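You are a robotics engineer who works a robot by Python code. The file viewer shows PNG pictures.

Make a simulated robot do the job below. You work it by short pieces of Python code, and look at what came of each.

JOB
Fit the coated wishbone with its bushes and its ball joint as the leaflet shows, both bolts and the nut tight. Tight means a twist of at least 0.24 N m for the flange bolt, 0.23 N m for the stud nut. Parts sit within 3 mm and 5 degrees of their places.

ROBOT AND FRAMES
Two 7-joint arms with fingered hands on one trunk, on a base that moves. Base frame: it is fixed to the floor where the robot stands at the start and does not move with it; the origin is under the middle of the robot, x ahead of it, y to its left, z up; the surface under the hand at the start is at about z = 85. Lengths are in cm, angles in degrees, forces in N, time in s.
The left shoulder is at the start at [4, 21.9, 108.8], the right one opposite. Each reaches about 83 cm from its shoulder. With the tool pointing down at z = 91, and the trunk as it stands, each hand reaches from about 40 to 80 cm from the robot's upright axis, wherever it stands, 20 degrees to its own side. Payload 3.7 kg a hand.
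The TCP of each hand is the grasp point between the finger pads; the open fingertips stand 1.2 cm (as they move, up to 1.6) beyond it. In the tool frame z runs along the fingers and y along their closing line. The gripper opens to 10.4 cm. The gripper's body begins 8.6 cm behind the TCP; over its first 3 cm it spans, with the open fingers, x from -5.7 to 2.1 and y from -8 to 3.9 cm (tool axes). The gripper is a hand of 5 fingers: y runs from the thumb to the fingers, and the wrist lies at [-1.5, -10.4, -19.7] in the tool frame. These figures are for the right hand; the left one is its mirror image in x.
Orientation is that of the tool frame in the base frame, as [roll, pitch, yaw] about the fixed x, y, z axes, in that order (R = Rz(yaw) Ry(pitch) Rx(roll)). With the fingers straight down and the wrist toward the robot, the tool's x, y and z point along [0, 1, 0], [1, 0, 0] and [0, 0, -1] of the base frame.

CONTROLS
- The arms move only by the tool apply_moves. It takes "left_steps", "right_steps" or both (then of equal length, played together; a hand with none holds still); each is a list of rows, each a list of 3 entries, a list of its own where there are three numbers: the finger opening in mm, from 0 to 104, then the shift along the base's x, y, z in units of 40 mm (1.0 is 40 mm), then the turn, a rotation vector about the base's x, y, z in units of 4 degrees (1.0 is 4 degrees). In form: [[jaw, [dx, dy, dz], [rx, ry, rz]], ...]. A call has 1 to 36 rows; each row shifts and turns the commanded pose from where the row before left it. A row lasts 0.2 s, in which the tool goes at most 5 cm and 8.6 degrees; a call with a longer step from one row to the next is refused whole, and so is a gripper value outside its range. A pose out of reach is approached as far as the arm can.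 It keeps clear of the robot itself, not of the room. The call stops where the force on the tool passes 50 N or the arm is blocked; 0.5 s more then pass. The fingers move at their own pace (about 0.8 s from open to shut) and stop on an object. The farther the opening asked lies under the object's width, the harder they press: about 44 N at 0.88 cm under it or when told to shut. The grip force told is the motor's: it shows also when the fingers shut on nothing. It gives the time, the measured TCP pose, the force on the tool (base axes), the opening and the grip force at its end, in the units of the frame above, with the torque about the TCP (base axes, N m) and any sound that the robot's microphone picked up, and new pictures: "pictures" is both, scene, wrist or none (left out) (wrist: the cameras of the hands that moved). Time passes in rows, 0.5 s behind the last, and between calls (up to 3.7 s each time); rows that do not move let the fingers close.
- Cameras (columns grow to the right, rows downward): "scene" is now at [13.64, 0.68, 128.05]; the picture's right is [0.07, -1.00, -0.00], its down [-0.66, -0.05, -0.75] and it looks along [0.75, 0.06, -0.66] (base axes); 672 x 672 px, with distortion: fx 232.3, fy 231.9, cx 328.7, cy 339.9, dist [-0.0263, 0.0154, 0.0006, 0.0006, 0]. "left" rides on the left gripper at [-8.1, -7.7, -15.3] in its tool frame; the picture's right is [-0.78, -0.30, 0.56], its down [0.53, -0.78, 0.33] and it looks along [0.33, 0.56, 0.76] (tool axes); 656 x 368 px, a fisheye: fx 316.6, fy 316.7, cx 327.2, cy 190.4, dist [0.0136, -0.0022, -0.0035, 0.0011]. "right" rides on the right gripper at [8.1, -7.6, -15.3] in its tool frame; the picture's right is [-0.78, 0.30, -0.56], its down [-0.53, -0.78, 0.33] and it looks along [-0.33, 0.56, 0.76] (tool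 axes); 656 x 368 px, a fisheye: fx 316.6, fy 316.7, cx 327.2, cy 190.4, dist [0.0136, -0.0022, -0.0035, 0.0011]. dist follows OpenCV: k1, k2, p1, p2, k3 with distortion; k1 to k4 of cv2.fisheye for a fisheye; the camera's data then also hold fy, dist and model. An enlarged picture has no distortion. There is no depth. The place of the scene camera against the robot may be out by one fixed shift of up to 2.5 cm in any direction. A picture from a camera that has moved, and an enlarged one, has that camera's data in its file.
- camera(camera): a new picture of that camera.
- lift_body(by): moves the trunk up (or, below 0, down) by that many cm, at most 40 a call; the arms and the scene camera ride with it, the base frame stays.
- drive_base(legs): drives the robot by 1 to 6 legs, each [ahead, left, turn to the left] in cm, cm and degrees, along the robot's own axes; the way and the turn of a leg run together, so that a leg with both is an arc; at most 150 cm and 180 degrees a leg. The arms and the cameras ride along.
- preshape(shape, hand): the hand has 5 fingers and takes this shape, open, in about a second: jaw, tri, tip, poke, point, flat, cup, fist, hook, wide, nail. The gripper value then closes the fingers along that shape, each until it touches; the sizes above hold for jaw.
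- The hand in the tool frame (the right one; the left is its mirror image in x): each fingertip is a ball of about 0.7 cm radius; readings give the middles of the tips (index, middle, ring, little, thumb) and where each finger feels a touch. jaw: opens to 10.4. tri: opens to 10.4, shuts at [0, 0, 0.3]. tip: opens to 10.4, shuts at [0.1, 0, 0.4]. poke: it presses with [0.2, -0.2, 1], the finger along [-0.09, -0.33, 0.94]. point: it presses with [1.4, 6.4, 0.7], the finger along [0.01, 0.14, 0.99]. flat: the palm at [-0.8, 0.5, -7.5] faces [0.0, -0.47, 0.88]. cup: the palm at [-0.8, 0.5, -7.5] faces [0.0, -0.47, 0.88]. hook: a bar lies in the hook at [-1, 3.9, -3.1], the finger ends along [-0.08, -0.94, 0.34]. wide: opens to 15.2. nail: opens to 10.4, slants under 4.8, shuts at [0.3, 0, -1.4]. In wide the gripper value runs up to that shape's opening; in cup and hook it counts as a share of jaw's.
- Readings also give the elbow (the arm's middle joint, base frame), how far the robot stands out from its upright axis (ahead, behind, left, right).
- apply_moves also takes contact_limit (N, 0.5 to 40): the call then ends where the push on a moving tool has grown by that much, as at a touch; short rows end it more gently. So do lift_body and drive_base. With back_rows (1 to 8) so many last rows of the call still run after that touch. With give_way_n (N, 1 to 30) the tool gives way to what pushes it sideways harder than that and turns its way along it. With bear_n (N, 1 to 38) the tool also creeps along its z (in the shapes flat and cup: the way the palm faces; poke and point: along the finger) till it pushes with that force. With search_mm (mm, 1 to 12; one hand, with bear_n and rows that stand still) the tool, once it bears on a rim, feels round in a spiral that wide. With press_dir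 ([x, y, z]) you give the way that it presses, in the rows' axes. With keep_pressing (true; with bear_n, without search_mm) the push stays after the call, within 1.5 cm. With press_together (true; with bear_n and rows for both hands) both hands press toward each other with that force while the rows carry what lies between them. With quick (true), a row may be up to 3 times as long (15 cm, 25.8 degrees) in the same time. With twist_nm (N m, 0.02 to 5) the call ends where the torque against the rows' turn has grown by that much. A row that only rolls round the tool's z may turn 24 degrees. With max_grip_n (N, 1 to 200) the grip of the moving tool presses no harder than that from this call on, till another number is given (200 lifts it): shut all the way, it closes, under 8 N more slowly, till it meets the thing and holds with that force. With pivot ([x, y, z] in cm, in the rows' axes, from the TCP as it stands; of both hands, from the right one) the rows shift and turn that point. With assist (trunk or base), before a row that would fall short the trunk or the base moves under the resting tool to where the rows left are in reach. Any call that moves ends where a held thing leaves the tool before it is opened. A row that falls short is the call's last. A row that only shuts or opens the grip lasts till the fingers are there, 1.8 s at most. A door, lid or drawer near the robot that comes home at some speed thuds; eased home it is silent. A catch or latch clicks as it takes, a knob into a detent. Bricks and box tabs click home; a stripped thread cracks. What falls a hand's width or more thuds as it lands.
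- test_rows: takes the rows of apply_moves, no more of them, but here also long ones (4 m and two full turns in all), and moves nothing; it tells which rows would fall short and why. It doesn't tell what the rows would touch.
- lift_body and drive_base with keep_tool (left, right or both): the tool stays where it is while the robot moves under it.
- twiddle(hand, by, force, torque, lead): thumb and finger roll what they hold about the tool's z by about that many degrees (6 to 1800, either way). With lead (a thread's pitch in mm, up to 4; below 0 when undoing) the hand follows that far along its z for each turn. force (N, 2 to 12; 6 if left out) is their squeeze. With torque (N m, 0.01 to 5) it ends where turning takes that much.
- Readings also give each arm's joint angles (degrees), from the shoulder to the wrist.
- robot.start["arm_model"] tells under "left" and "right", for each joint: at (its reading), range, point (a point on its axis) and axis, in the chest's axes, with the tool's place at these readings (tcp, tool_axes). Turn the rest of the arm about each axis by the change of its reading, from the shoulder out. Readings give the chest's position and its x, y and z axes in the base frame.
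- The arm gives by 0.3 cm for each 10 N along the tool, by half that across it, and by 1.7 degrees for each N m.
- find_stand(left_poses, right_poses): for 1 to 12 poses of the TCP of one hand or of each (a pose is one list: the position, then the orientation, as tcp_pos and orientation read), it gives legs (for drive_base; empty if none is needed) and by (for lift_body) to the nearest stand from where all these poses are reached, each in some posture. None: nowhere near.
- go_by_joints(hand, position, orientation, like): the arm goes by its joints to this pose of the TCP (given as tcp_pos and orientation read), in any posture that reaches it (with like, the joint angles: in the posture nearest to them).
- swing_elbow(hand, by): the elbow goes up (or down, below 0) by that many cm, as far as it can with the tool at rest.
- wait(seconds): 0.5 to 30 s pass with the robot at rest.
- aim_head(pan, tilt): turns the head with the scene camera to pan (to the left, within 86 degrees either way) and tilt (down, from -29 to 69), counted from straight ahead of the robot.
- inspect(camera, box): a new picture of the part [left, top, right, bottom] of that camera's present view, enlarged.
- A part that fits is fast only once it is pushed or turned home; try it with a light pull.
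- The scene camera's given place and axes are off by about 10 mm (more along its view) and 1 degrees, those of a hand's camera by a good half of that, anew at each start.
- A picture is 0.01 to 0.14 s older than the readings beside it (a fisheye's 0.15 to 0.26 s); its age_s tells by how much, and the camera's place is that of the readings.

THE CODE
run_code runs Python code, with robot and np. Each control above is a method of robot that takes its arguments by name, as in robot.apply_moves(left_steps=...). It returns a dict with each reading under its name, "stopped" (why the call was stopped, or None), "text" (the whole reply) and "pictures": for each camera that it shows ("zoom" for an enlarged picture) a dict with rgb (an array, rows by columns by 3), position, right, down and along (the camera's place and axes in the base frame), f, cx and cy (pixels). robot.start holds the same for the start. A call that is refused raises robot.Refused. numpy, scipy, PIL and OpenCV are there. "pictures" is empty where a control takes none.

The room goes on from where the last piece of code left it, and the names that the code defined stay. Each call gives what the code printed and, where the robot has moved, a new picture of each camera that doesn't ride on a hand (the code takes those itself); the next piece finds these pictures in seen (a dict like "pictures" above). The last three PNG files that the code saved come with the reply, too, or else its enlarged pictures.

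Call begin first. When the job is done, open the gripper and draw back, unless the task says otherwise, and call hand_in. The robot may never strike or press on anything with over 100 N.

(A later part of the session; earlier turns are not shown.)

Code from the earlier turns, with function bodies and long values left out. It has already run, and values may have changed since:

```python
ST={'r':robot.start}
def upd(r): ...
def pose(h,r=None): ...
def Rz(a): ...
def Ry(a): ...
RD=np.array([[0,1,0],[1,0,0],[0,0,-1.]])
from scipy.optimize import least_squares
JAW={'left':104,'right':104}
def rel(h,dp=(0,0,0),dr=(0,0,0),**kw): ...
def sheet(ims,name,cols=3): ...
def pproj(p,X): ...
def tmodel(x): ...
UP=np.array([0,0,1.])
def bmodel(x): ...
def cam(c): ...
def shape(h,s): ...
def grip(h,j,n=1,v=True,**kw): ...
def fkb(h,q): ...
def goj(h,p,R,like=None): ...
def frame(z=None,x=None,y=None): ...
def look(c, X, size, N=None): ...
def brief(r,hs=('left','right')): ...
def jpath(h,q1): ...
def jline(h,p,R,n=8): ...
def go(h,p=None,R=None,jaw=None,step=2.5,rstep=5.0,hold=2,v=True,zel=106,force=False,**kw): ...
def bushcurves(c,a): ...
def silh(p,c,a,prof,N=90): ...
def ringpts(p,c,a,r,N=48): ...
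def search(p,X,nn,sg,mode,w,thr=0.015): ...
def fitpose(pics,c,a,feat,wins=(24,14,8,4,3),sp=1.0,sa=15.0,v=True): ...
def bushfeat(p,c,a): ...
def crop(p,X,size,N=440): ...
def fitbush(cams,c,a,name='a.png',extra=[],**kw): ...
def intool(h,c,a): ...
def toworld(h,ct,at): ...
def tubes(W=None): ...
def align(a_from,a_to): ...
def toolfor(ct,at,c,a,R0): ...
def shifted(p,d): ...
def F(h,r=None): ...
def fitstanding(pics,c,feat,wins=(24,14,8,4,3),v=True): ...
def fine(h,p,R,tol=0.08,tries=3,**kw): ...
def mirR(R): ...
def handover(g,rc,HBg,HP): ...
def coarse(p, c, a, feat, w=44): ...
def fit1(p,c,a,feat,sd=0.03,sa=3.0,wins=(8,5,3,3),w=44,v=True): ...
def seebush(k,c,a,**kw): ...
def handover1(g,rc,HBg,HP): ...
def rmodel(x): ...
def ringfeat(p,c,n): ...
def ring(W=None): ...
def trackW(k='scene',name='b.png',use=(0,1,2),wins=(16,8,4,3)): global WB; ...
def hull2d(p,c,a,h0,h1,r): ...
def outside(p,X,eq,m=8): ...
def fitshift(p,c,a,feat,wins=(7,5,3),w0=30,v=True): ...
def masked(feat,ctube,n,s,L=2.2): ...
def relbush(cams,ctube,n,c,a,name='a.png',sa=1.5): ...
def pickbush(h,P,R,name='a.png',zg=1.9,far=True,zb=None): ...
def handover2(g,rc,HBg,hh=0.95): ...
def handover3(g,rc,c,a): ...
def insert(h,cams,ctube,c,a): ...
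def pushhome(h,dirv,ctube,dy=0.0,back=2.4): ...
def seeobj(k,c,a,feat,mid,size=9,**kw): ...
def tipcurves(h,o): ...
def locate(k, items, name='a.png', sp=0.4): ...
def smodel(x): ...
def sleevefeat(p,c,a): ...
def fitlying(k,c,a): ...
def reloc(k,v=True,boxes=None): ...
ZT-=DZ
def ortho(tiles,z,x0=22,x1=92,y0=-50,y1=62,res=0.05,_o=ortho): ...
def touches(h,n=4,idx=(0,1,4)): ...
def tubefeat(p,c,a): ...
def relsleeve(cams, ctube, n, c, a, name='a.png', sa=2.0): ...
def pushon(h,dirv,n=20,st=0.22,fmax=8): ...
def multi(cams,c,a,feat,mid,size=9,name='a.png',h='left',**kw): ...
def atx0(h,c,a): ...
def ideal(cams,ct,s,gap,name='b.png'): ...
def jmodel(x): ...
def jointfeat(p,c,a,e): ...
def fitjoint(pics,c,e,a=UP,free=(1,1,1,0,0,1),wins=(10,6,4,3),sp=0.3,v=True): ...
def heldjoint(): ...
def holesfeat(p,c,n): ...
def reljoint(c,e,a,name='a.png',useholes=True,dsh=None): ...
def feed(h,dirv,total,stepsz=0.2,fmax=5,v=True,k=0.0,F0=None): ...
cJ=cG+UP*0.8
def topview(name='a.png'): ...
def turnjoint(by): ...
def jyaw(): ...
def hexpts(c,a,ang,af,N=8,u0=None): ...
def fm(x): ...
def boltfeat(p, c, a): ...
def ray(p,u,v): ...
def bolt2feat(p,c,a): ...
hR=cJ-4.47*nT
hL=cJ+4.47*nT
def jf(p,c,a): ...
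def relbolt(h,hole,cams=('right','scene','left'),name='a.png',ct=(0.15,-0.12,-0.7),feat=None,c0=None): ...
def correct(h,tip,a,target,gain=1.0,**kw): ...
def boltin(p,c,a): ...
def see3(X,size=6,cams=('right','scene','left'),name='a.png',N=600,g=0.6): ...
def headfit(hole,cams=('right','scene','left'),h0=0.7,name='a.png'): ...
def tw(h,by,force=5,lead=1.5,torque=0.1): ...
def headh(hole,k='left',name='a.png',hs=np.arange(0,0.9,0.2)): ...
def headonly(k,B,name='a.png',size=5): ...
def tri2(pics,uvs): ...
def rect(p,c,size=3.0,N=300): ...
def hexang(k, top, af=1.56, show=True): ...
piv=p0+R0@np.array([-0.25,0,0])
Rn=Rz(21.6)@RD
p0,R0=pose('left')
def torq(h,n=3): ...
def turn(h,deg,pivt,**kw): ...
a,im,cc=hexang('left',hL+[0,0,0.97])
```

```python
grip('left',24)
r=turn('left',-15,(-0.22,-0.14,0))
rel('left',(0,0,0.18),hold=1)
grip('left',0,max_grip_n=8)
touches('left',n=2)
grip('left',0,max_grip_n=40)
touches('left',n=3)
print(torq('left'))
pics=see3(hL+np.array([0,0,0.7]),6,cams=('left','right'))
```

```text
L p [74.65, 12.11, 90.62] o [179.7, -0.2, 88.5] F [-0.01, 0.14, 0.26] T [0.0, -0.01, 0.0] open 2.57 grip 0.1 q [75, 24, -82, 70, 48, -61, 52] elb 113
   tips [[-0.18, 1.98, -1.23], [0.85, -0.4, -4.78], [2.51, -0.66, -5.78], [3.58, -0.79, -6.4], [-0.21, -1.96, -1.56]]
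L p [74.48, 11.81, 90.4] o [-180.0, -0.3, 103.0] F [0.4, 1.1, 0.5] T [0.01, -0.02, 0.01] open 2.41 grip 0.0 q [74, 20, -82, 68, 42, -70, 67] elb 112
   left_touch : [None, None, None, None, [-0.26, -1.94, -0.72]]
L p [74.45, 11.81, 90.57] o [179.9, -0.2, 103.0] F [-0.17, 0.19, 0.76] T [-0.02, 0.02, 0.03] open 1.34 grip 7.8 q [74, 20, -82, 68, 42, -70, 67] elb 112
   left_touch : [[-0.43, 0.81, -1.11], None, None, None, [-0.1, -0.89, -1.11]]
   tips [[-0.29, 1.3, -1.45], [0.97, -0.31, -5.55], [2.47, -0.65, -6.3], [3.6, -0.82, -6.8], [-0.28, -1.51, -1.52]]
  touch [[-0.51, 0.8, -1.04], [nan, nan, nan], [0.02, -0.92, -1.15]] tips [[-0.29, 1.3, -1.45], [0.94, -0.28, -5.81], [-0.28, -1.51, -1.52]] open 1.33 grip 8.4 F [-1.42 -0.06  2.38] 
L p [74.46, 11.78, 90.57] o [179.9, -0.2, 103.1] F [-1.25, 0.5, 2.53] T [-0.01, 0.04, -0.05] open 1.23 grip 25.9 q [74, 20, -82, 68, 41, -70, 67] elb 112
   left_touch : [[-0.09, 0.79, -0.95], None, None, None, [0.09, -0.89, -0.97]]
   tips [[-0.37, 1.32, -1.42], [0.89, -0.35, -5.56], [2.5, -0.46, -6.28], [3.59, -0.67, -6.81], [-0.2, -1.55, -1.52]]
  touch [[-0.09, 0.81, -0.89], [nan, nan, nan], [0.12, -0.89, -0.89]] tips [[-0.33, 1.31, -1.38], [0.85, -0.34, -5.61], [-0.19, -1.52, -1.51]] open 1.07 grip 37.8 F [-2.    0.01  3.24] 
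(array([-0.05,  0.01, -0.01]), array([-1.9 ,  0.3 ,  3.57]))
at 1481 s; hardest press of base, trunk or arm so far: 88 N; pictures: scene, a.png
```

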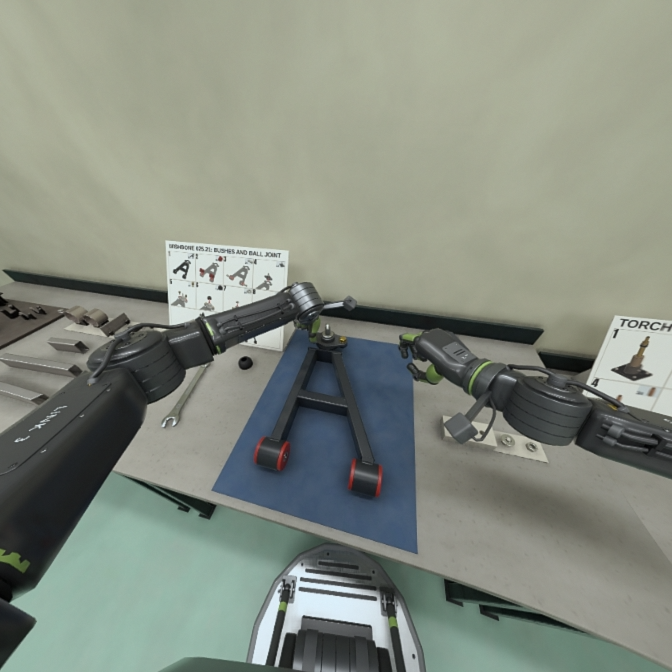

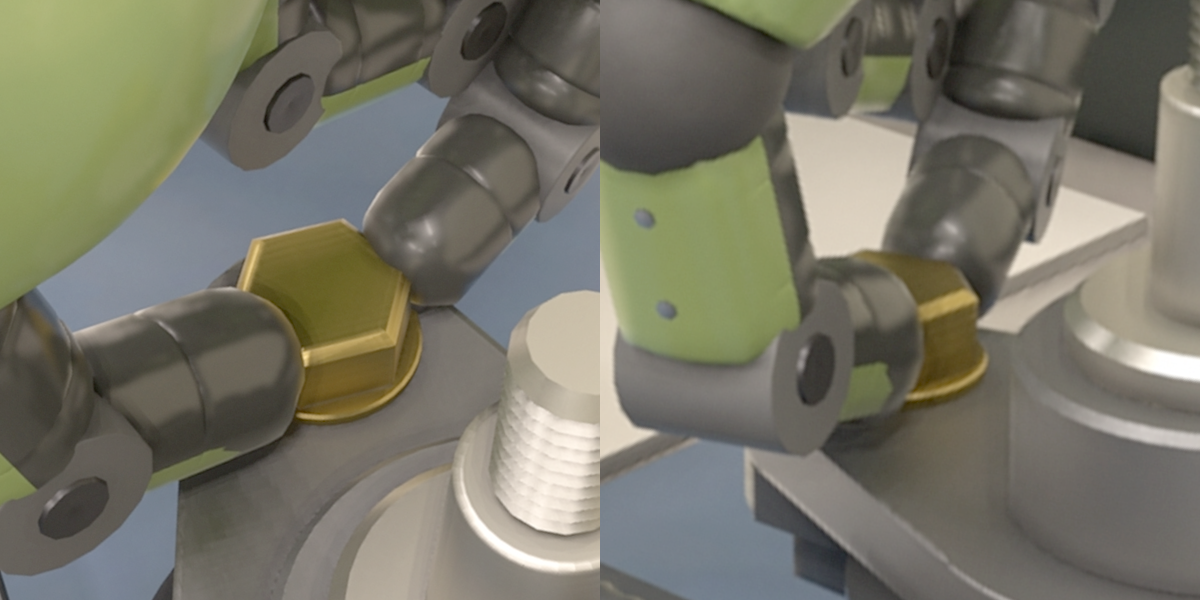

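```python
def tighten(h,pivt,target=0.36,n=12,st=2.5):
    for i in range(n):
        r=turn(h,st,pivt); T,Fm=torq(h,2); r=ST['r']; p0,R0=pose(h)
        Tz=T[2]-np.cross(R0@np.array(pivt)/100,Fm)[2]
        tc=r.get(h+'_touch',[None]*5)
        print(i,'yaw %.1f'%(r[h+'_orientation'][2]-90),'Tz %.3f'%Tz,'F',Fm,'grip',r[h+'_grip_force'],'tips',r[h+'_fingertips'][0],r[h+'_fingertips'][4],'touch',tc[0],tc[4],r.get('heard'))
        if Tz>target or tc[0] is None or tc[4] is None: break
    return Tz
tighten('left',(-0.1,-0.05,0),n=9)
a,im,cc=hexang('left',hL+[0,0,0.97]); print(a)
pics=see3(hL+np.array([0,0,0.7]),6,cams=('left','right'))
```

```text
0 yaw 10.4 Tz 0.018 F [1.65 0.75 2.6 ] grip 40.1 tips [-0.25, 1.28, -1.31] [-0.34, -1.39, -1.47] touch [-0.09, 0.78, -0.9] [0.14, -0.86, -0.89] None
1 yaw 8.3 Tz 0.145 F [-0.2  0.1  4.2] grip 39.9 tips [-0.25, 1.28, -1.31] [-0.34, -1.39, -1.47] touch [-0.4, 0.87, -0.91] [0.05, -0.89, -0.92] None
2 yaw 5.6 Tz 0.077 F [-1.1  1.2  3.7] grip 39.5 tips [-0.25, 1.28, -1.31] [-0.21, -1.35, -1.52] touch [-0.38, 0.84, -0.87] [0.11, -0.92, -0.92] None
3 yaw 3.2 Tz 0.106 F [-0.85  1.25  3.55] grip 39.2 tips [-0.25, 1.28, -1.31] [-0.3, -1.32, -1.58] touch [-0.4, 0.88, -0.98] [0.03, -0.95, -0.92] None
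4 yaw 0.9 Tz 0.136 F [-0.45  0.15  2.8 ] grip 40.4 tips [-0.25, 1.28, -1.31] [-0.3, -1.32, -1.58] touch [-0.36, 0.83, -0.98] [-0.09, -0.96, -0.85] None
5 yaw -1.8 Tz 0.177 F [-1.3   1.9   3.55] grip 39.9 tips [-0.25, 1.28, -1.31] [-0.3, -1.32, -1.58] touch [-0.5, 0.88, -0.91] [0.02, -0.88, -0.78] None
6 yaw -4.2 Tz 0.177 F [-0.95  1.4   3.5 ] grip 39.7 tips [-0.25, 1.28, -1.31] [-0.3, -1.32, -1.58] touch [-0.56, 0.87, -0.83] [-0.03, -0.87, -0.81] None
7 yaw -6.9 Tz 0.171 F [-0.9   0.25  2.6 ] grip 39.5 tips [-0.25, 1.28, -1.31] [-0.44, -1.4, -1.53] touch [-0.49, 0.84, -0.8] [0.01, -0.92, -0.82] None
8 yaw -9.3 Tz 0.161 F [-0.6   1.4   3.35] grip 39.7 tips [-0.25, 1.28, -1.31] [-0.44, -1.4, -1.53] touch [-0.49, 0.86, -0.73] [0.02, -0.88, -0.76] None
1.70553981664031
at 1497 s; hardest press of base, trunk or arm so far: 88 N; pictures: scene, a.png
```

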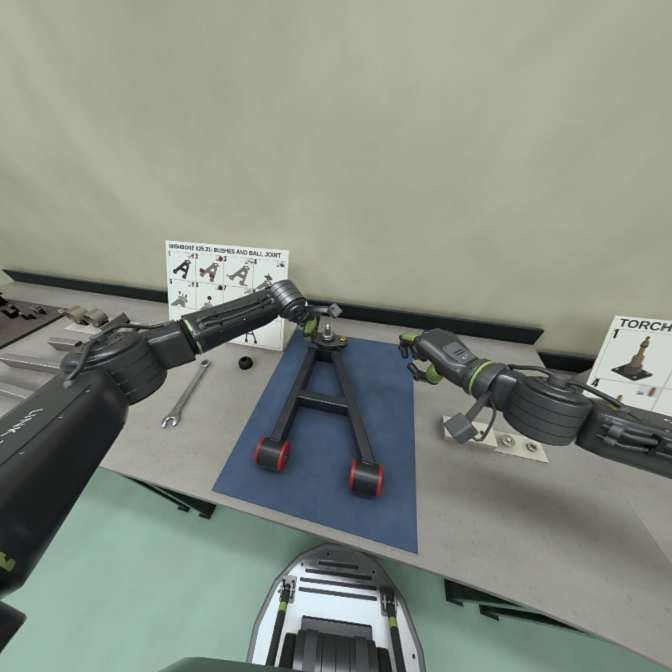

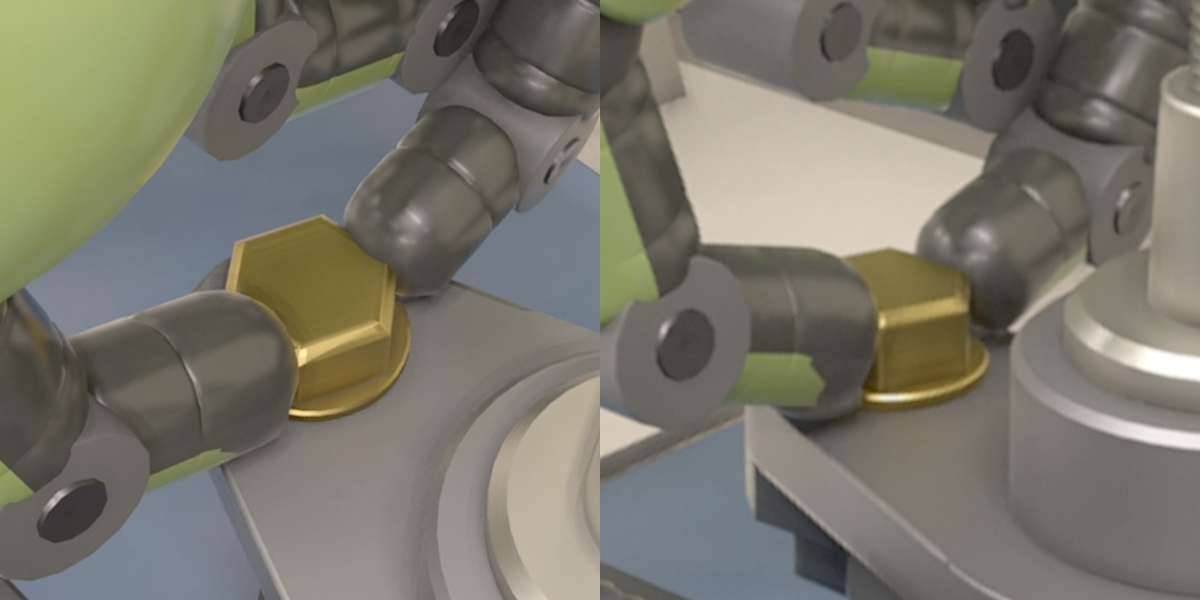

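```python
tighten('left',(-0.2,-0.03,0),n=8,st=4,target=0.34)
a,im,cc=hexang('left',hL+[0,0,0.97]); print(a)
pics=see3(hL+np.array([0,0,0.7]),7,cams=('left','right'))
```

```text
0 yaw -13.1 Tz 0.184 F [-3.5  2.6  3.9] grip 39.8 tips [-0.25, 1.28, -1.31] [-0.44, -1.4, -1.53] touch [-0.53, 0.9, -0.91] [-0.04, -0.91, -0.88] None
1 yaw -17.1 Tz 0.244 F [-4.25  1.5   3.65] grip 40.2 tips [-0.25, 1.28, -1.31] [-0.25, -1.37, -1.48] touch [-0.52, 0.9, -0.83] [0.04, -0.89, -0.78] None
2 yaw -21.3 Tz 0.278 F [-1.1   0.7   3.35] grip 40.2 tips [-0.25, 1.28, -1.31] [-0.25, -1.37, -1.48] touch [-0.51, 0.89, -0.9] [0.01, -0.86, -0.81] None
3 yaw -24.9 Tz 0.320 F [-2.1   1.45  4.35] grip 40.0 tips [-0.25, 1.28, -1.31] [-0.32, -1.46, -1.57] touch [-0.57, 0.94, -0.78] [0.06, -0.92, -0.78] None
4 yaw -28.7 Tz 0.353 F [-3.75  1.25  4.25] grip 39.9 tips [-0.25, 1.28, -1.31] [-0.32, -1.46, -1.57] touch [-0.48, 0.92, -0.8] [0.04, -0.88, -0.83] None
41.05627083453929
at 1505 s; hardest press of base, trunk or arm so far: 88 N; pictures: scene, a.png
```

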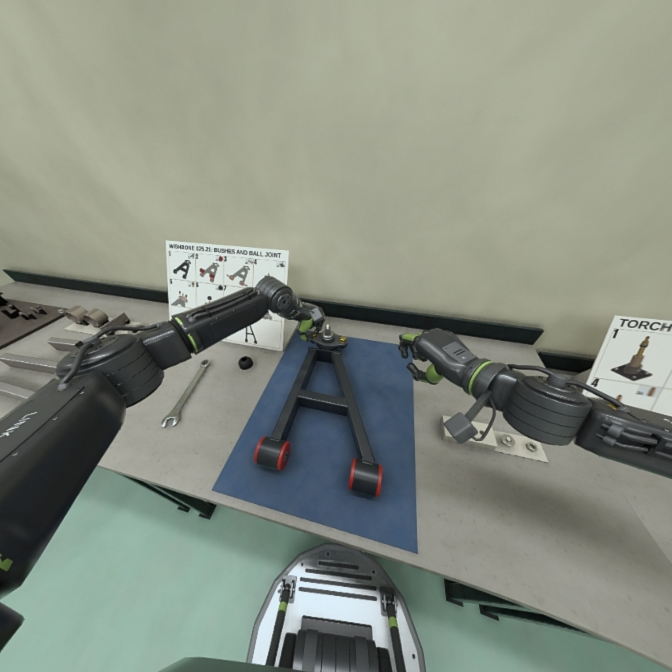

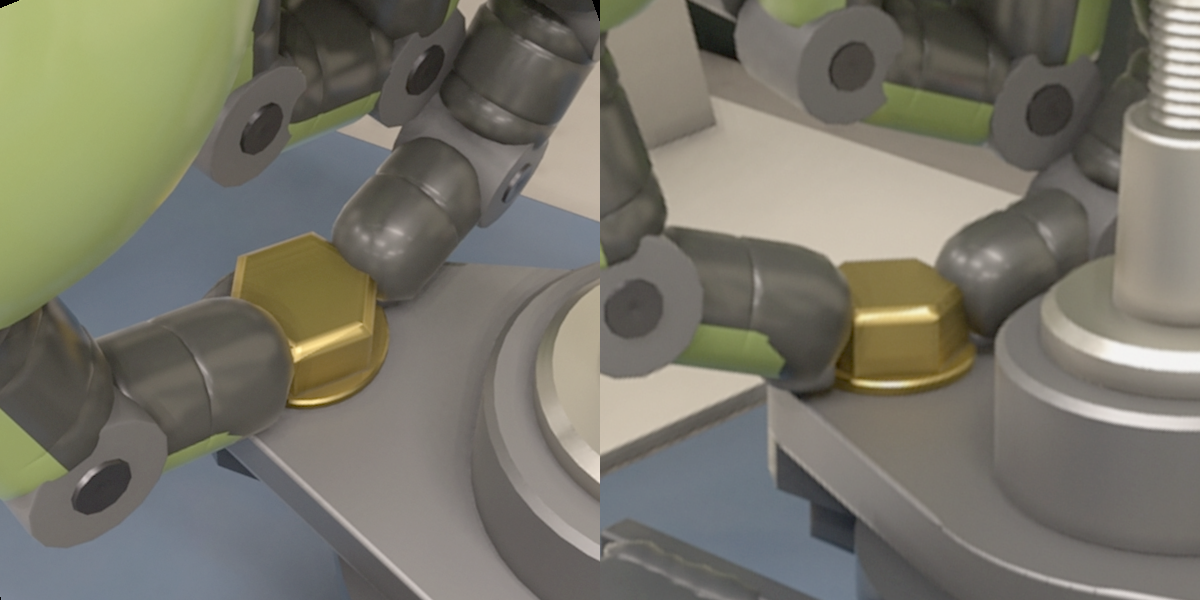

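```python
T,Fm=torq('left',6); print(T,Fm)
grip('left',28,n=2)
T0,F0=torq('left',6); print(T0,F0)
a,im,cc=hexang('left',hL+[0,0,0.97]); print(a); HEXL=a
rel('left',(0,0,1.5),hold=0,step=0.8)
p0,R0=pose('left')
go('left',p0+np.array([-1,1,8]),R0,hold=0)
pLc=np.array([61.8,27,101.9]); RLc=Rz(-45)@Ry(-35)@RD
print(jline('left',pLc,RLc,n=5))
print(jline('right',hR+np.array([0,0,9]),Rz(5)@RD,n=5))
sheet([im],'a.png',1)
```

```text
[ 0.02 -0.01  0.31] [-4.13  1.17  4.28]
L p [74.61, 11.65, 90.54] o [-179.8, -0.1, 60.3] F [-0.19, -0.47, 0.19] T [-0.01, 0.0, -0.01] open 2.85 grip 0.0 q [74, 25, -78, 63, 70, -51, 9] elb 112
   tips [[-0.19, 2.06, -1.33], [0.88, -0.44, -4.7], [2.52, -0.74, -5.59], [3.59, -0.93, -6.16], [-0.16, -2.16, -1.55]]
[-0.  0. -0.] [ 0.03  0.1  -0.05]
37.87663401211577
L p [74.55, 11.61, 91.87] o [-179.8, -0.1, 60.3] F [1.3, -0.4, 0.0] T [-0.01, 0.01, -0.01] open 2.85 grip 0.1 q [75, 26, -78, 64, 70, -52, 9] elb 113
L p [73.72, 12.75, 99.92] o [-179.8, -0.2, 60.3] F [0.4, 0.1, -0.1] T [0.0, -0.01, -0.04] open 2.85 grip 0.1 q [81, 29, -74, 70, 72, -61, 10] elb 116
[[ 76.86  39.56 -71.82  82.29  72.99 -54.62   8.77   0.01   0.03 114.92]
 [ 72.01  49.63 -69.    91.45  76.44 -46.42   3.91   0.     0.03 114.05]
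 [ 66.24  58.88 -65.85  97.5   84.6  -37.27  -6.04   0.01   0.05 113.67]
 [ 57.21  66.76 -59.52 100.76 100.62 -29.7  -24.61   0.01   0.12 113.37]
 [ 40.05  71.72 -44.   101.38 123.84 -28.25 -51.47   0.02   0.19 112.46]]
[[ 73.83  51.74 -84.68 125.17  20.42 -50.51  69.37   0.01   0.05 114.49]
 [ 78.44  40.86 -84.9  115.14  30.34 -58.91  68.12   0.     0.04 115.31]
 [ 81.68  30.19 -84.62 102.1   39.06 -64.84  66.15   0.01   0.03 116.28]
 [ 83.94  19.13 -83.92  85.56  46.69 -69.07  62.44   0.01   0.04 117.17]
 [ 85.67   6.37 -82.64  63.5   53.04 -71.81  55.88   0.01   0.06 118.05]]
at 1516 s; hardest press of base, trunk or arm so far: 88 N; pictures: scene, a.png
```

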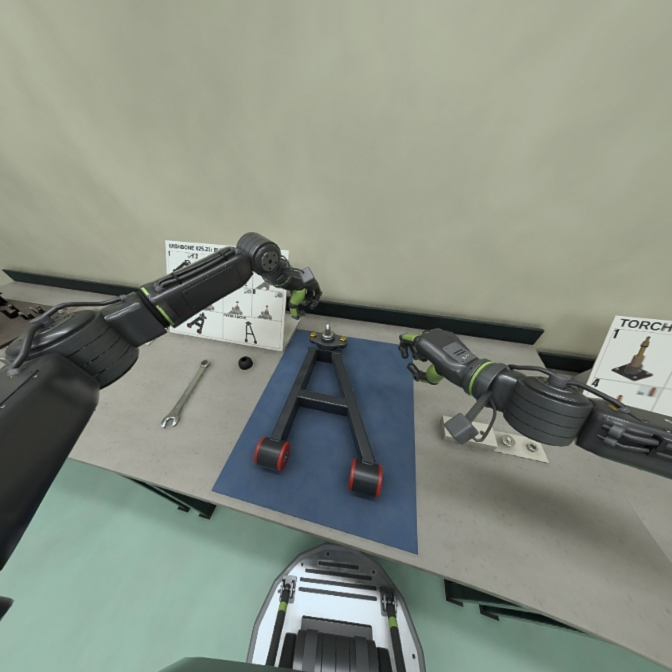

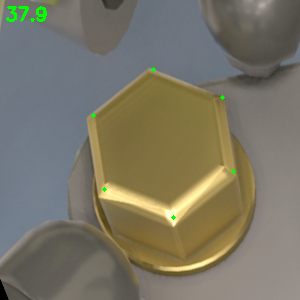

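```python
pLc=np.array([61.8,25,101.9]); RLc=Rz(-42)@Ry(-30)@RD
go('left',pLc,RLc,jaw=10)
RR0=Rz(0)@RD
go('right',hR-RR0@np.array([0.25,-0.05,0])+np.array([0,0,8]),RR0,jaw=28)
go('right',hR-RR0@np.array([0.25,-0.05,0])+np.array([0,0,1.2]),RR0,step=1.2)
def bolttool(h,hole,hh):
    # the head's place in the tool frame, from the hand's own camera, with the camera set by the joint
    mid=(hole+cJ)/2+np.array([0,0,1.8]); full=cam(h); q=crop(look(h,mid,14,full),mid,12,720)
    p0,R0=pose(h)
    d=-coarse(q,cJ,UP,jf,24)
    for w in (7,5,3,3):
        T=[]
        for X,nn,sg,mode in jf(shifted(q,d),cJ,UP)[2:]:
            if len(X)==0: continue
            qq,ok=search(shifted(q,d),X,nn,sg,mode,w,thr=0.008); T.append((X[ok],qq[ok],nn[ok]))
        f=lambda d: np.concatenate([((pproj(shifted(q,d),X)-qq)*nn).sum(1) for X,qq,nn in T]+[d/np.array([0.3,0.3,0.1])])
        d=least_squares(f,d,loss='cauchy',f_scale=1.0).x
    print('  cam shift',d,'hole in tool',R0.T@(hole+[0,0,hh]-d-p0))
    return d
d=bolttool('right',hR,0.17)
pics=see3(hR+np.array([0,0,1.2]),8)
```

```text
L p [61.78, 24.96, 102.25] o [150.2, 0.1, 47.8] F [-0.36, -0.19, 0.03] T [-0.02, 0.01, 0.01] open 0.97 grip 0.0 q [56, 73, -62, 106, 106, -24, -29] elb 115
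R p [72.96, 2.73, 98.96] o [179.7, 0.1, 89.9] F [0.18, 0.17, 0.01] T [0.0, -0.02, 0.0] open 2.67 grip 0.1 q [84, 6, -83, 64, 49, -74, 62] elb 118
R p [73.0, 2.52, 92.62] o [179.7, 0.1, 89.9] F [0.02, -0.3, -0.06] T [0.02, -0.07, 0.02] open 2.67 grip 0.1 q [78, 5, -86, 62, 45, -68, 65] elb 114
  cam shift [-0.06 -0.11  0.14] hole in tool [ 0.36 -0.02  1.37]
at 1526 s; hardest press of base, trunk or arm so far: 88 N; pictures: scene, a.png
```

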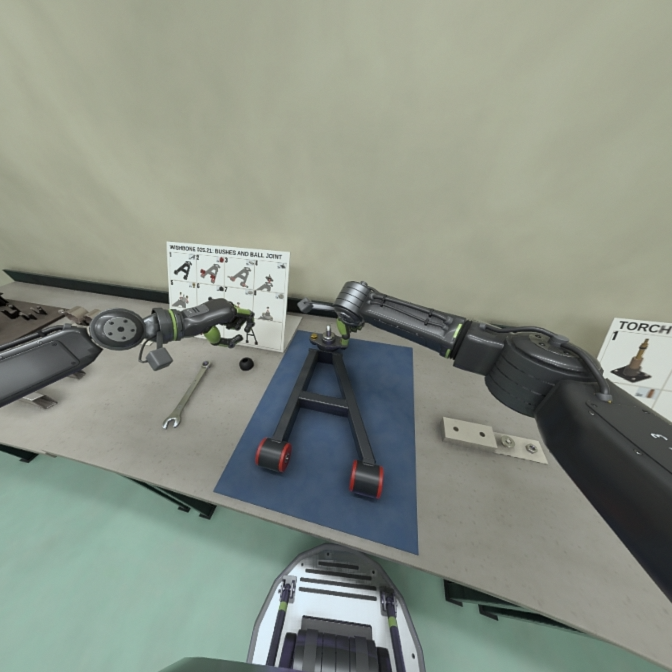

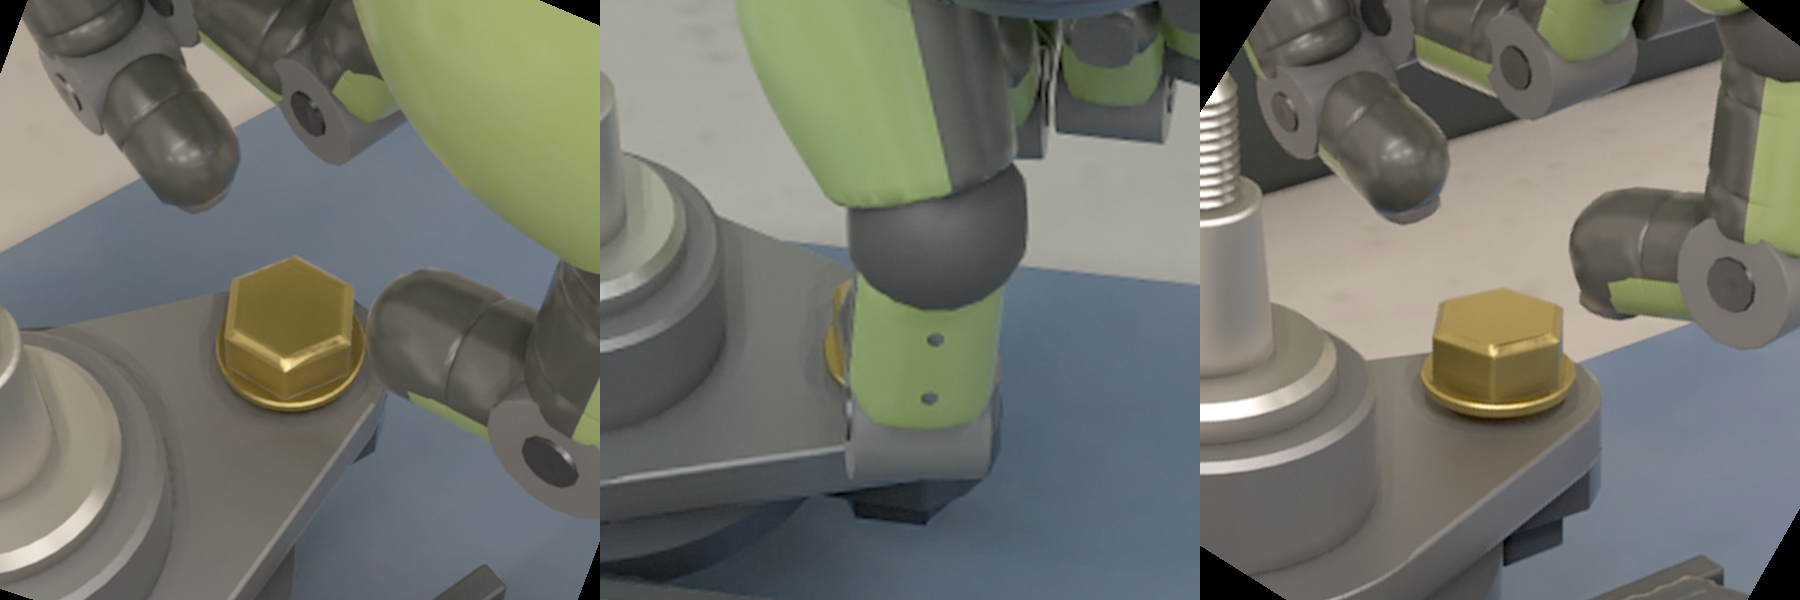

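```python
p0,R0=pose('right')
go('right',np.array([p0[0]+0.05,p0[1],90.72]),RR0,step=0.6)
grip('right',5,max_grip_n=5)
touches('right',n=2)
r=tw('right',420,lead=1.3,torque=0.08)
a,im,cc=hexang('right',hR+[0,0,0.97]); print(a)
headh(hR,('left','right'))
```

```text
R p [72.8, 2.41, 90.63] o [-179.6, -0.2, 89.9] F [0.27, 0.07, 0.0] T [-0.03, -0.04, -0.01] open 2.67 grip 0.0 q [76, 5, -86, 60, 44, -66, 64] elb 114
R p [72.98, 2.4, 90.73] o [-179.6, -0.2, 89.9] F [3.25, 0.0, -0.05] T [-0.01, 0.01, 0.04] open 1.6 grip 4.7 q [76, 5, -86, 60, 44, -66, 64] elb 113
   right_touch : [[0.16, 1.14, -0.79], None, None, None, [0.11, -0.82, -1.47]]
   tips [[0.3, 1.55, -1.35], [-0.75, -0.42, -5.53], [-2.39, -0.76, -6.16], [-3.57, -0.67, -6.76], [0.13, -1.57, -1.68]]
  touch [[0.18, 1.11, -0.78], [nan, nan, nan], [0.12, -0.89, -1.5]] tips [[0.3, 1.55, -1.35], [-0.79, -0.23, -5.67], [0.13, -1.57, -1.68]] open 1.57 grip 5.3 F [5.78 0.03 0.07] 
time_s: 1559.1 | right_tcp_pos: [72.85, 2.57, 90.54] | right_orientation: [179.9, -0.1, 90.6] | right_ft_force: [0.2, -0.5, -0.2] | right_ft_torque: [0.0, -0.02, -0.03] | right_opening: 3.86 | right_grip_force: 0.0 | right_fingertips: [[0.26, 2.72, -1.45], [-0.79, -0.37, -4.83], [-2.51, -0.76, -5.53], [-3.57, -0.89, -6.2], [0.08, -2.68, -1.54]] | fingers rolled: 406.0 | strokes: 10 | stopped: the twist at the wrist rose to the torque asked for
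29.384025261730272
at 1559 s; hardest press of base, trunk or arm so far: 88 N; pictures: scene, a.png
```

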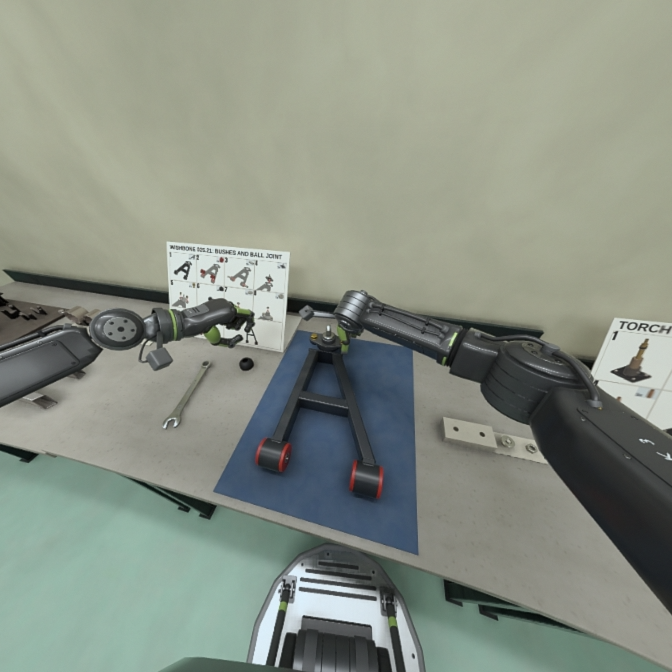

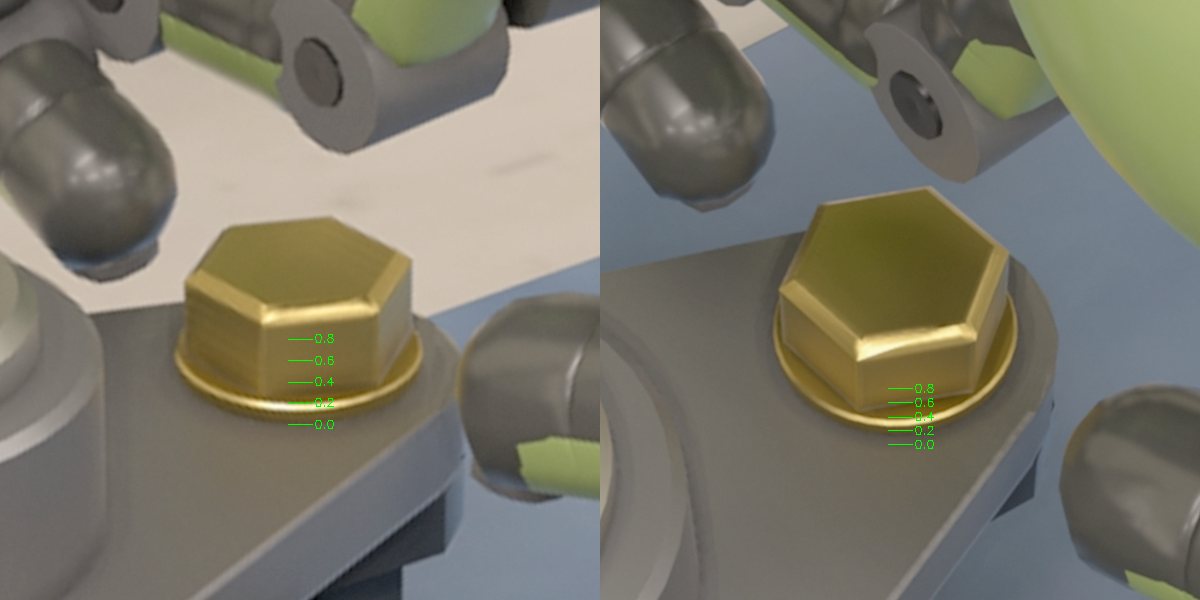

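```python
grip('right',26)
rel('right',(0.15,0,0.3),hold=0)
r=turn('right',-20,(0.22,-0.05,0))
d=bolttool('right',hR,0.0)
grip('right',24)
feed('right',-UP,0.9,stepsz=0.12,fmax=1.5)
print(ST['r']['right_touch'],pose('right')[0])
rel('right',(0,0,0.22),hold=1)
grip('right',0,max_grip_n=8)
touches('right',n=2)
pics=see3(hR+np.array([0,0,0.7]),6,cams=('left','right'))
```

```text
R p [72.85, 2.59, 90.53] o [-180.0, -0.1, 90.6] F [-0.22, 0.18, -0.03] T [0.04, -0.02, -0.01] open 2.66 grip 0.1 q [76, 5, -86, 60, 44, -66, 64] elb 113
   tips [[0.2, 2.01, -1.47], [-0.8, -0.33, -4.75], [-2.53, -0.69, -5.55], [-3.6, -0.83, -6.13], [0.27, -2.13, -1.48]]
R p [72.9, 2.52, 90.93] o [-180.0, -0.1, 90.6] F [0.1, 0.1, 0.8] T [0.0, 0.0, 0.02] open 2.65 grip 0.0 q [76, 5, -86, 60, 44, -66, 63] elb 113
  cam shift [ 0.06 -0.21  0.12] hole in tool [ 0.48 -0.06 -0.3 ]
R p [73.12, 2.55, 90.83] o [-179.8, -0.1, 110.4] F [0.42, -0.06, 0.08] T [-0.01, 0.02, -0.01] open 2.35 grip 0.1 q [75, 9, -84, 61, 53, -56, 39] elb 113
   tips [[0.32, 1.89, -1.31], [-0.8, -0.33, -4.75], [-2.45, -0.68, -5.45], [-3.63, -0.89, -6.15], [0.27, -1.95, -1.48]]
 0.21:0.1(-0.2,0.0) 0.32:-0.0(0.3,-0.0) 0.31:-0.0(-0.2,-0.2) 0.44:-1.0(0.1,-0.1) 0.47:-2.6(-0.4,-0.1)
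[[0.62, 1.47, -0.65], None, None, None, None] [73.07  2.66 90.36]
R p [73.02, 2.61, 90.49] o [-179.8, -0.2, 110.4] F [0.4, 0.6, 1.8] T [-0.01, 0.03, -0.01] open 2.39 grip 0.1 q [75, 9, -84, 61, 53, -56, 39] elb 113
   right_touch : [[0.58, 1.52, -0.6], None, None, None, None]
R p [73.22, 2.6, 90.65] o [-179.9, -0.1, 110.4] F [1.56, 0.75, 0.96] T [-0.01, -0.02, 0.0] open 1.44 grip 7.9 q [75, 9, -83, 60, 53, -55, 39] elb 113
   right_touch : [[0.04, 0.99, -0.69], None, None, None, [0.25, -0.92, -1.57]]
   tips [[0.32, 1.53, -1.35], [-0.91, -0.27, -5.28], [-2.46, -0.72, -6.03], [-3.6, -0.74, -6.62], [0.15, -1.52, -1.46]]
  touch [[-0.02, 0.97, -0.76], [nan, nan, nan], [0.26, -0.9, -1.59]] tips [[0.32, 1.53, -1.35], [-0.95, -0.4, -5.76], [0.37, -1.48, -1.61]] open 1.39 grip 8.1 F [3.91 1.4  0.95]
at 1573 s; hardest press of base, trunk or arm so far: 88 N; pictures: scene, a.png
```

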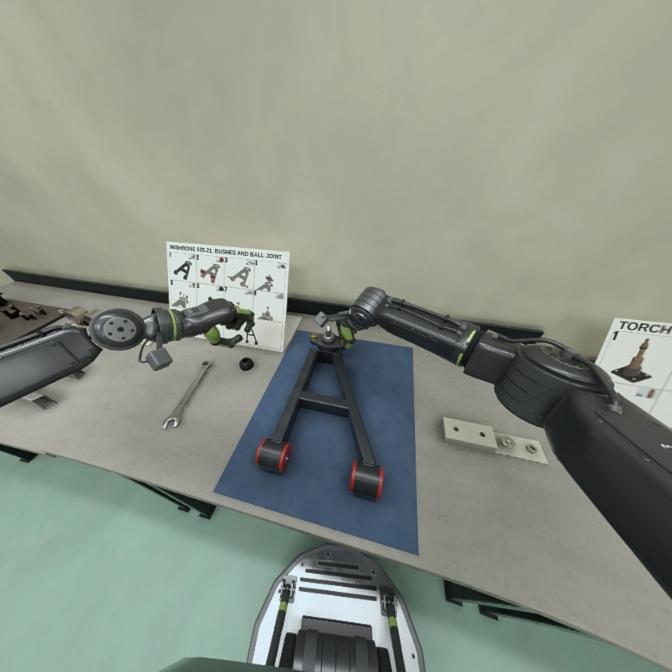

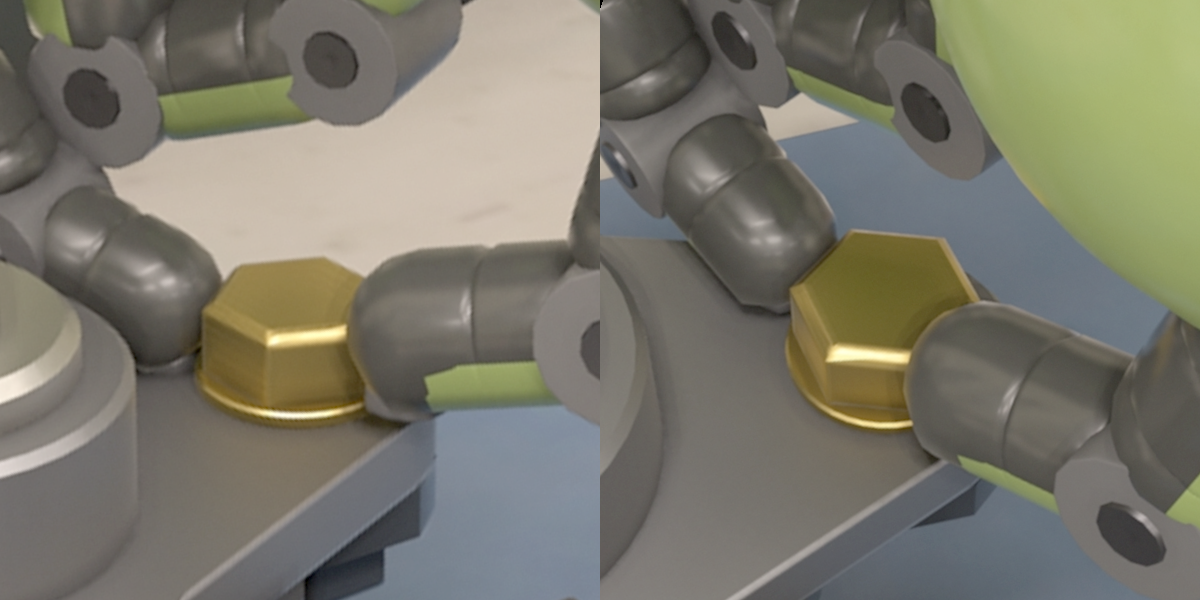

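```python
rel('right',(0.08,0.02,0),hold=1)
grip('right',0,max_grip_n=40)
touches('right',n=3)
print(torq('right'))
tighten('right',(0.2,0.0,0),n=9,st=4,target=0.33)
a,im,cc=hexang('right',hR+[0,0,0.97]); print(a)
pics=see3(hR+np.array([0,0,0.7]),7,cams=('left','right'))
```

```text
R p [73.24, 2.6, 90.65] o [180.0, -0.2, 110.5] F [3.2, 0.8, 1.5] T [0.05, -0.04, 0.05] open 1.38 grip 8.8 q [75, 9, -83, 60, 53, -55, 39] elb 113
   right_touch : [[0.06, 1.07, -0.74], None, None, None, [0.3, -0.92, -1.61]]
R p [73.22, 2.58, 90.64] o [179.8, -0.2, 110.7] F [2.53, 0.71, 1.79] T [0.04, -0.07, 0.17] open 1.37 grip 40.4 q [75, 9, -83, 60, 53, -55, 39] elb 113
   right_touch : [[-0.14, 0.99, -0.73], None, None, None, [0.39, -0.85, -1.07]]
   tips [[0.32, 1.53, -1.35], [-0.96, -0.24, -5.74], [-2.48, -0.51, -6.4], [-3.53, -0.64, -6.86], [0.31, -1.35, -1.52]]
  touch [[-0.1, 1.0, -0.67], [nan, nan, nan], [0.41, -0.9, -1.1]] tips [[0.32, 1.53, -1.35], [-0.95, -0.37, -5.82], [0.24, -1.36, -1.49]] open 1.27 grip 40.0 F [ 0.9  -0.73  1.6 ] 
(array([ 0.07, -0.09,  0.15]), array([ 0.8 , -0.73,  1.9 ]))
0 yaw 16.8 Tz 0.163 F [ 2.5 -2.3  1.6] grip 39.6 tips [0.32, 1.53, -1.35] [0.15, -1.41, -1.54] touch [-0.08, 1.0, -0.7] [0.47, -0.95, -1.14] None
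1 yaw 12.7 Tz 0.238 F [-0.45 -2.2   1.15] grip 39.5 tips [0.32, 1.53, -1.35] [0.15, -1.41, -1.54] touch [-0.15, 0.93, -0.69] [0.45, -0.95, -1.12] None
2 yaw 8.7 Tz 0.123 F [-0.65 -2.75  1.45] grip 39.9 tips [0.3, 1.18, -1.37] [0.08, -1.15, -1.47] touch [0.18, 0.83, -1.08] [0.42, -0.79, -0.89] None
3 yaw 4.8 Tz 0.163 F [-0.85 -0.25  1.9 ] grip 40.2 tips [0.3, 1.18, -1.37] [0.08, -1.15, -1.47] touch [0.25, 0.77, -1.07] [0.41, -0.7, -0.85] None
4 yaw 1.0 Tz 0.168 F [-0.85 -0.95  2.9 ] grip 40.6 tips [0.3, 1.18, -1.37] [0.08, -1.15, -1.47] touch [0.21, 0.74, -1.17] [0.41, -0.78, -0.93] None
5 yaw -2.9 Tz 0.172 F [-1.5  -0.95  2.95] grip 39.7 tips [0.3, 1.18, -1.37] [0.17, -1.16, -1.49] touch [0.18, 0.81, -1.02] [0.36, -0.84, -0.9] None
6 yaw -7.1 Tz 0.153 F [-0.9  -0.5   2.95] grip 40.0 tips [0.3, 1.18, -1.37] [0.15, -1.2, -1.51] touch [0.23, 0.74, -1.12] [0.36, -0.8, -0.83] None
7 yaw -11.2 Tz 0.238 F [ 1.25 -1.6   3.1 ] grip 39.8 tips [0.39, 1.36, -1.41] [0.12, -1.2, -1.58] touch [0.2, 0.81, -1.12] [0.41, -0.75, -0.86] None
8 yaw -15.2 Tz 0.264 F [ 1.65 -1.8   3.2 ] grip 40.0 tips [0.4, 1.24, -1.34] [0.12, -1.2, -1.58] touch [0.22, 0.86, -1.11] [0.43, -0.75, -0.84] None
47.94402043328456
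at 1592 s; hardest press of base, trunk or arm so far: 88 N; pictures: scene, a.png
```

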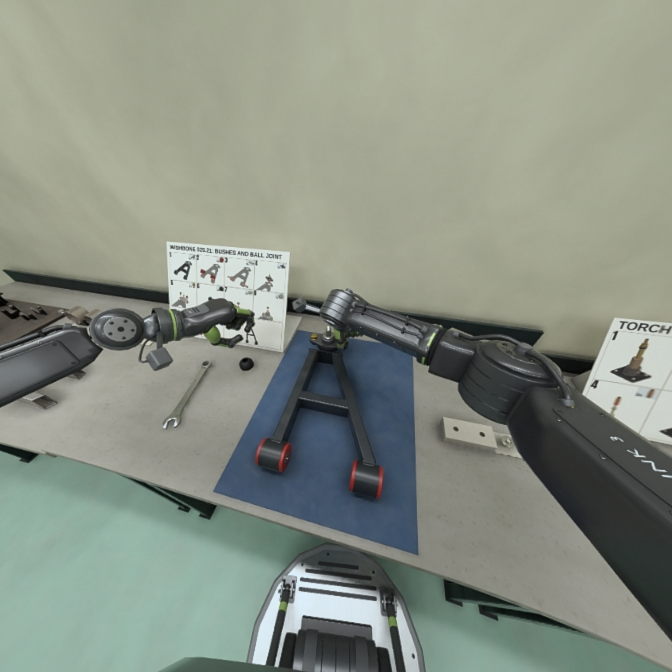

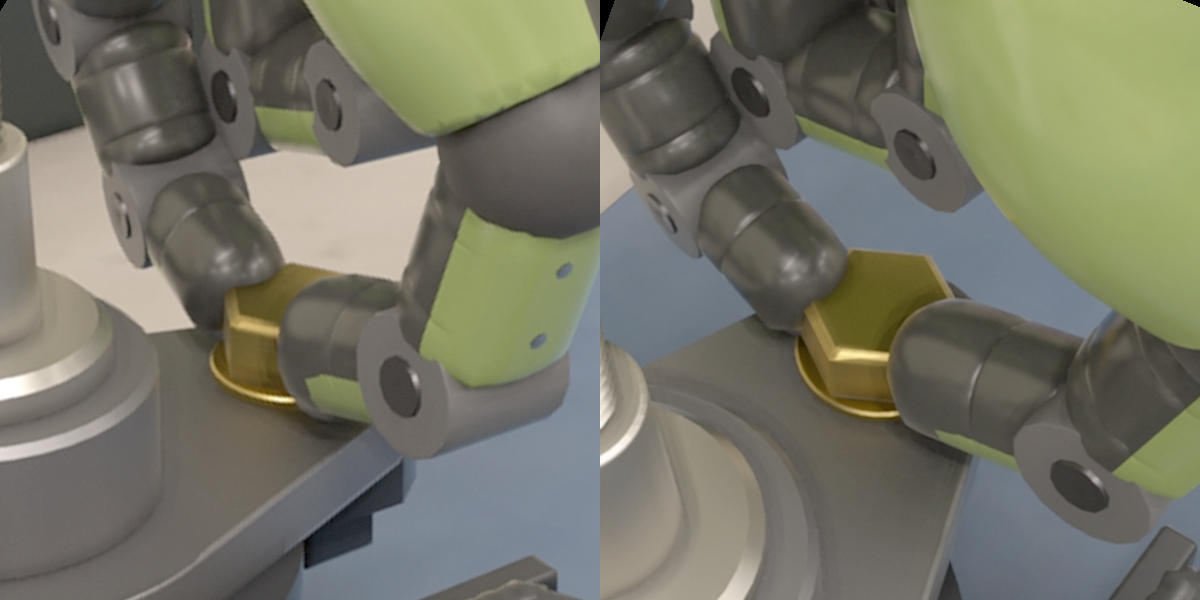

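```python
tighten('right',(0.3,0.0,0),n=5,st=3,target=0.34)
T,Fm=torq('right',6); print(T,Fm)
a,im,cc=hexang('right',hR+[0,0,0.97]); print(a)
pics=see3(hR+np.array([0,0,1.7]),10,cams=('left','right'))
```

```text
0 yaw -17.9 Tz 0.274 F [1.95 1.8  2.35] grip 40.1 tips [0.29, 1.24, -1.36] [0.19, -1.24, -1.5] touch [0.24, 0.95, -1.04] [0.41, -0.8, -0.83] None
1 yaw -20.9 Tz 0.307 F [-0.65  0.9   3.4 ] grip 40.4 tips [0.29, 1.24, -1.36] [0.19, -1.24, -1.5] touch [0.2, 0.83, -1.1] [0.4, -0.79, -0.79] None
2 yaw -24.1 Tz 0.301 F [2.15 0.05 3.35] grip 40.4 tips [0.29, 1.24, -1.36] [0.19, -1.24, -1.5] touch [0.2, 0.84, -1.0] [0.42, -0.83, -0.8] None
3 yaw -26.6 Tz 0.322 F [1.6  1.85 2.8 ] grip 39.7 tips [0.29, 1.24, -1.36] [0.19, -1.24, -1.5] touch [0.22, 0.86, -1.09] [0.42, -0.81, -0.82] None
4 yaw -29.7 Tz 0.361 F [1.55 1.8  3.3 ] grip 40.1 tips [0.29, 1.24, -1.36] [0.06, -1.23, -1.55] touch [0.22, 0.78, -0.96] [0.34, -0.75, -0.8] None
[0.08 0.09 0.33] [2.   2.08 3.33]
15.486192657231927
at 1604 s; hardest press of base, trunk or arm so far: 88 N; pictures: scene, a.png
```

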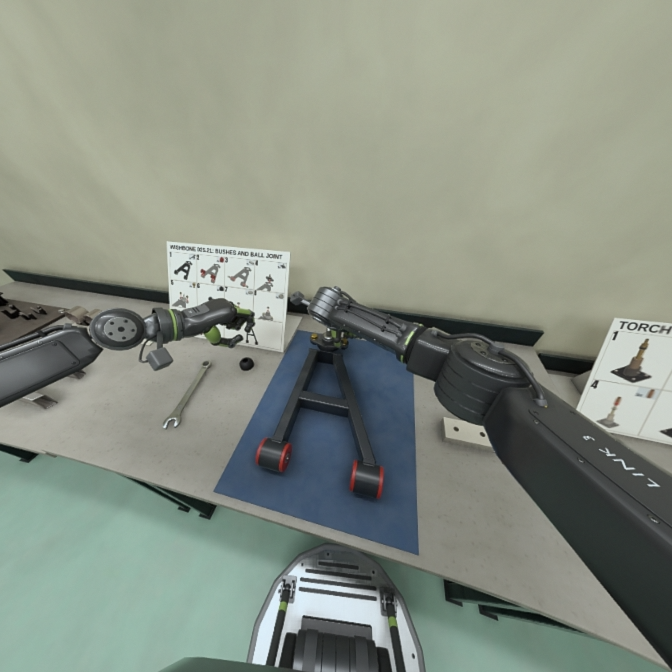

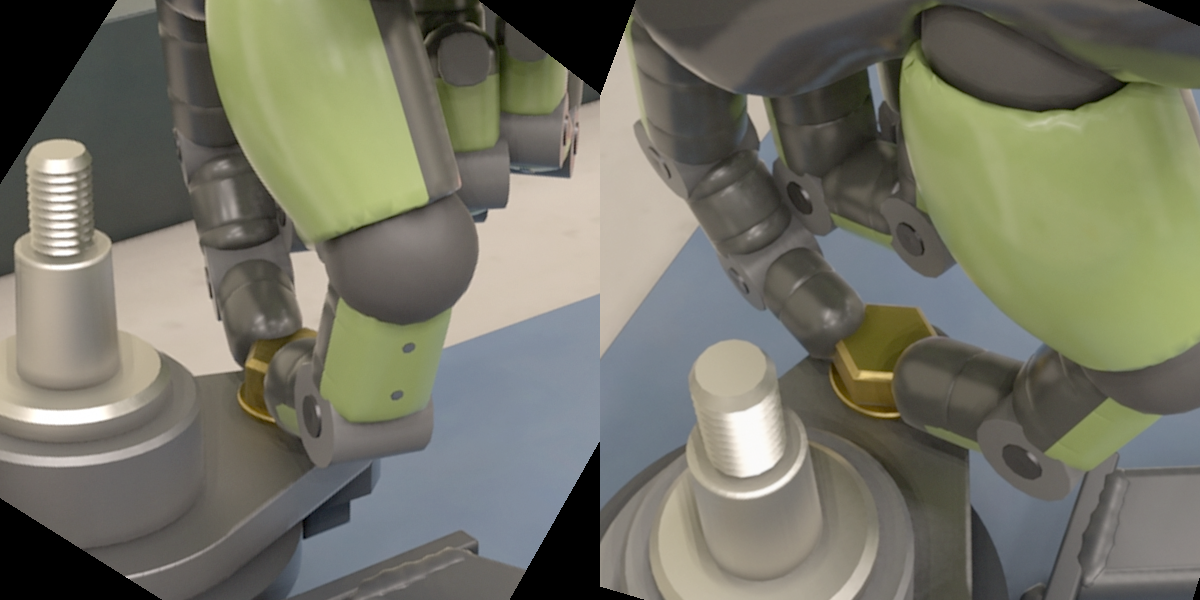

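```python
grip('right',30,n=2)
print(torq('right',4))
rel('right',(0,0,1.5),hold=0,step=0.8)
p0,R0=pose('right')
go('right',p0+np.array([0,-1.0,7]),Rz(-8.5)@RD)
a,im,cc=hexang('right',hR+[0,0,0.97]); print(a); HEXR=a
a2,im2,cc=hexang('right',hL+[0,0,0.97]); print(a2)
sheet([im,im2],'a.png',2)
pics=see3(cJ+np.array([0,0,1.5]),14,cams=('left','right'),name='b.png')
BT=np.array([66.1,31.0,ZT+1])
pics=see3(BT,7,cams=('scene',),name='c.png')
```

```text
R p [73.07, 2.6, 90.66] o [-179.5, 0.0, 60.7] F [1.18, -0.1, 0.56] T [0.0, 0.03, -0.02] open 3.12 grip 0.0 q [76, -7, -83, 45, 38, -81, 86] elb 113
   tips [[0.23, 2.28, -1.35], [-0.96, -0.5, -4.85], [-2.52, -0.72, -5.78], [-3.69, -0.76, -6.42], [0.18, -2.41, -1.54]]
(array([-0.01,  0.01, -0.01]), array([-0.4 ,  0.13,  0.35]))
R p [72.87, 2.68, 91.93] o [-179.9, -0.3, 59.8] F [0.1, -0.8, -1.2] T [0.0, 0.04, 0.03] open 3.06 grip 0.1 q [77, -6, -83, 47, 38, -84, 87] elb 114
R p [72.84, 1.81, 99.0] o [179.9, 0.2, 81.2] F [-0.18, -0.12, 0.02] T [-0.01, -0.02, 0.01] open 3.06 grip 0.1 q [82, 4, -80, 63, 45, -80, 69] elb 117
39.19661954735403
39.383633590418015
at 1610 s; hardest press of base, trunk or arm so far: 88 N; pictures: scene, a.png, b.png, c.png
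```

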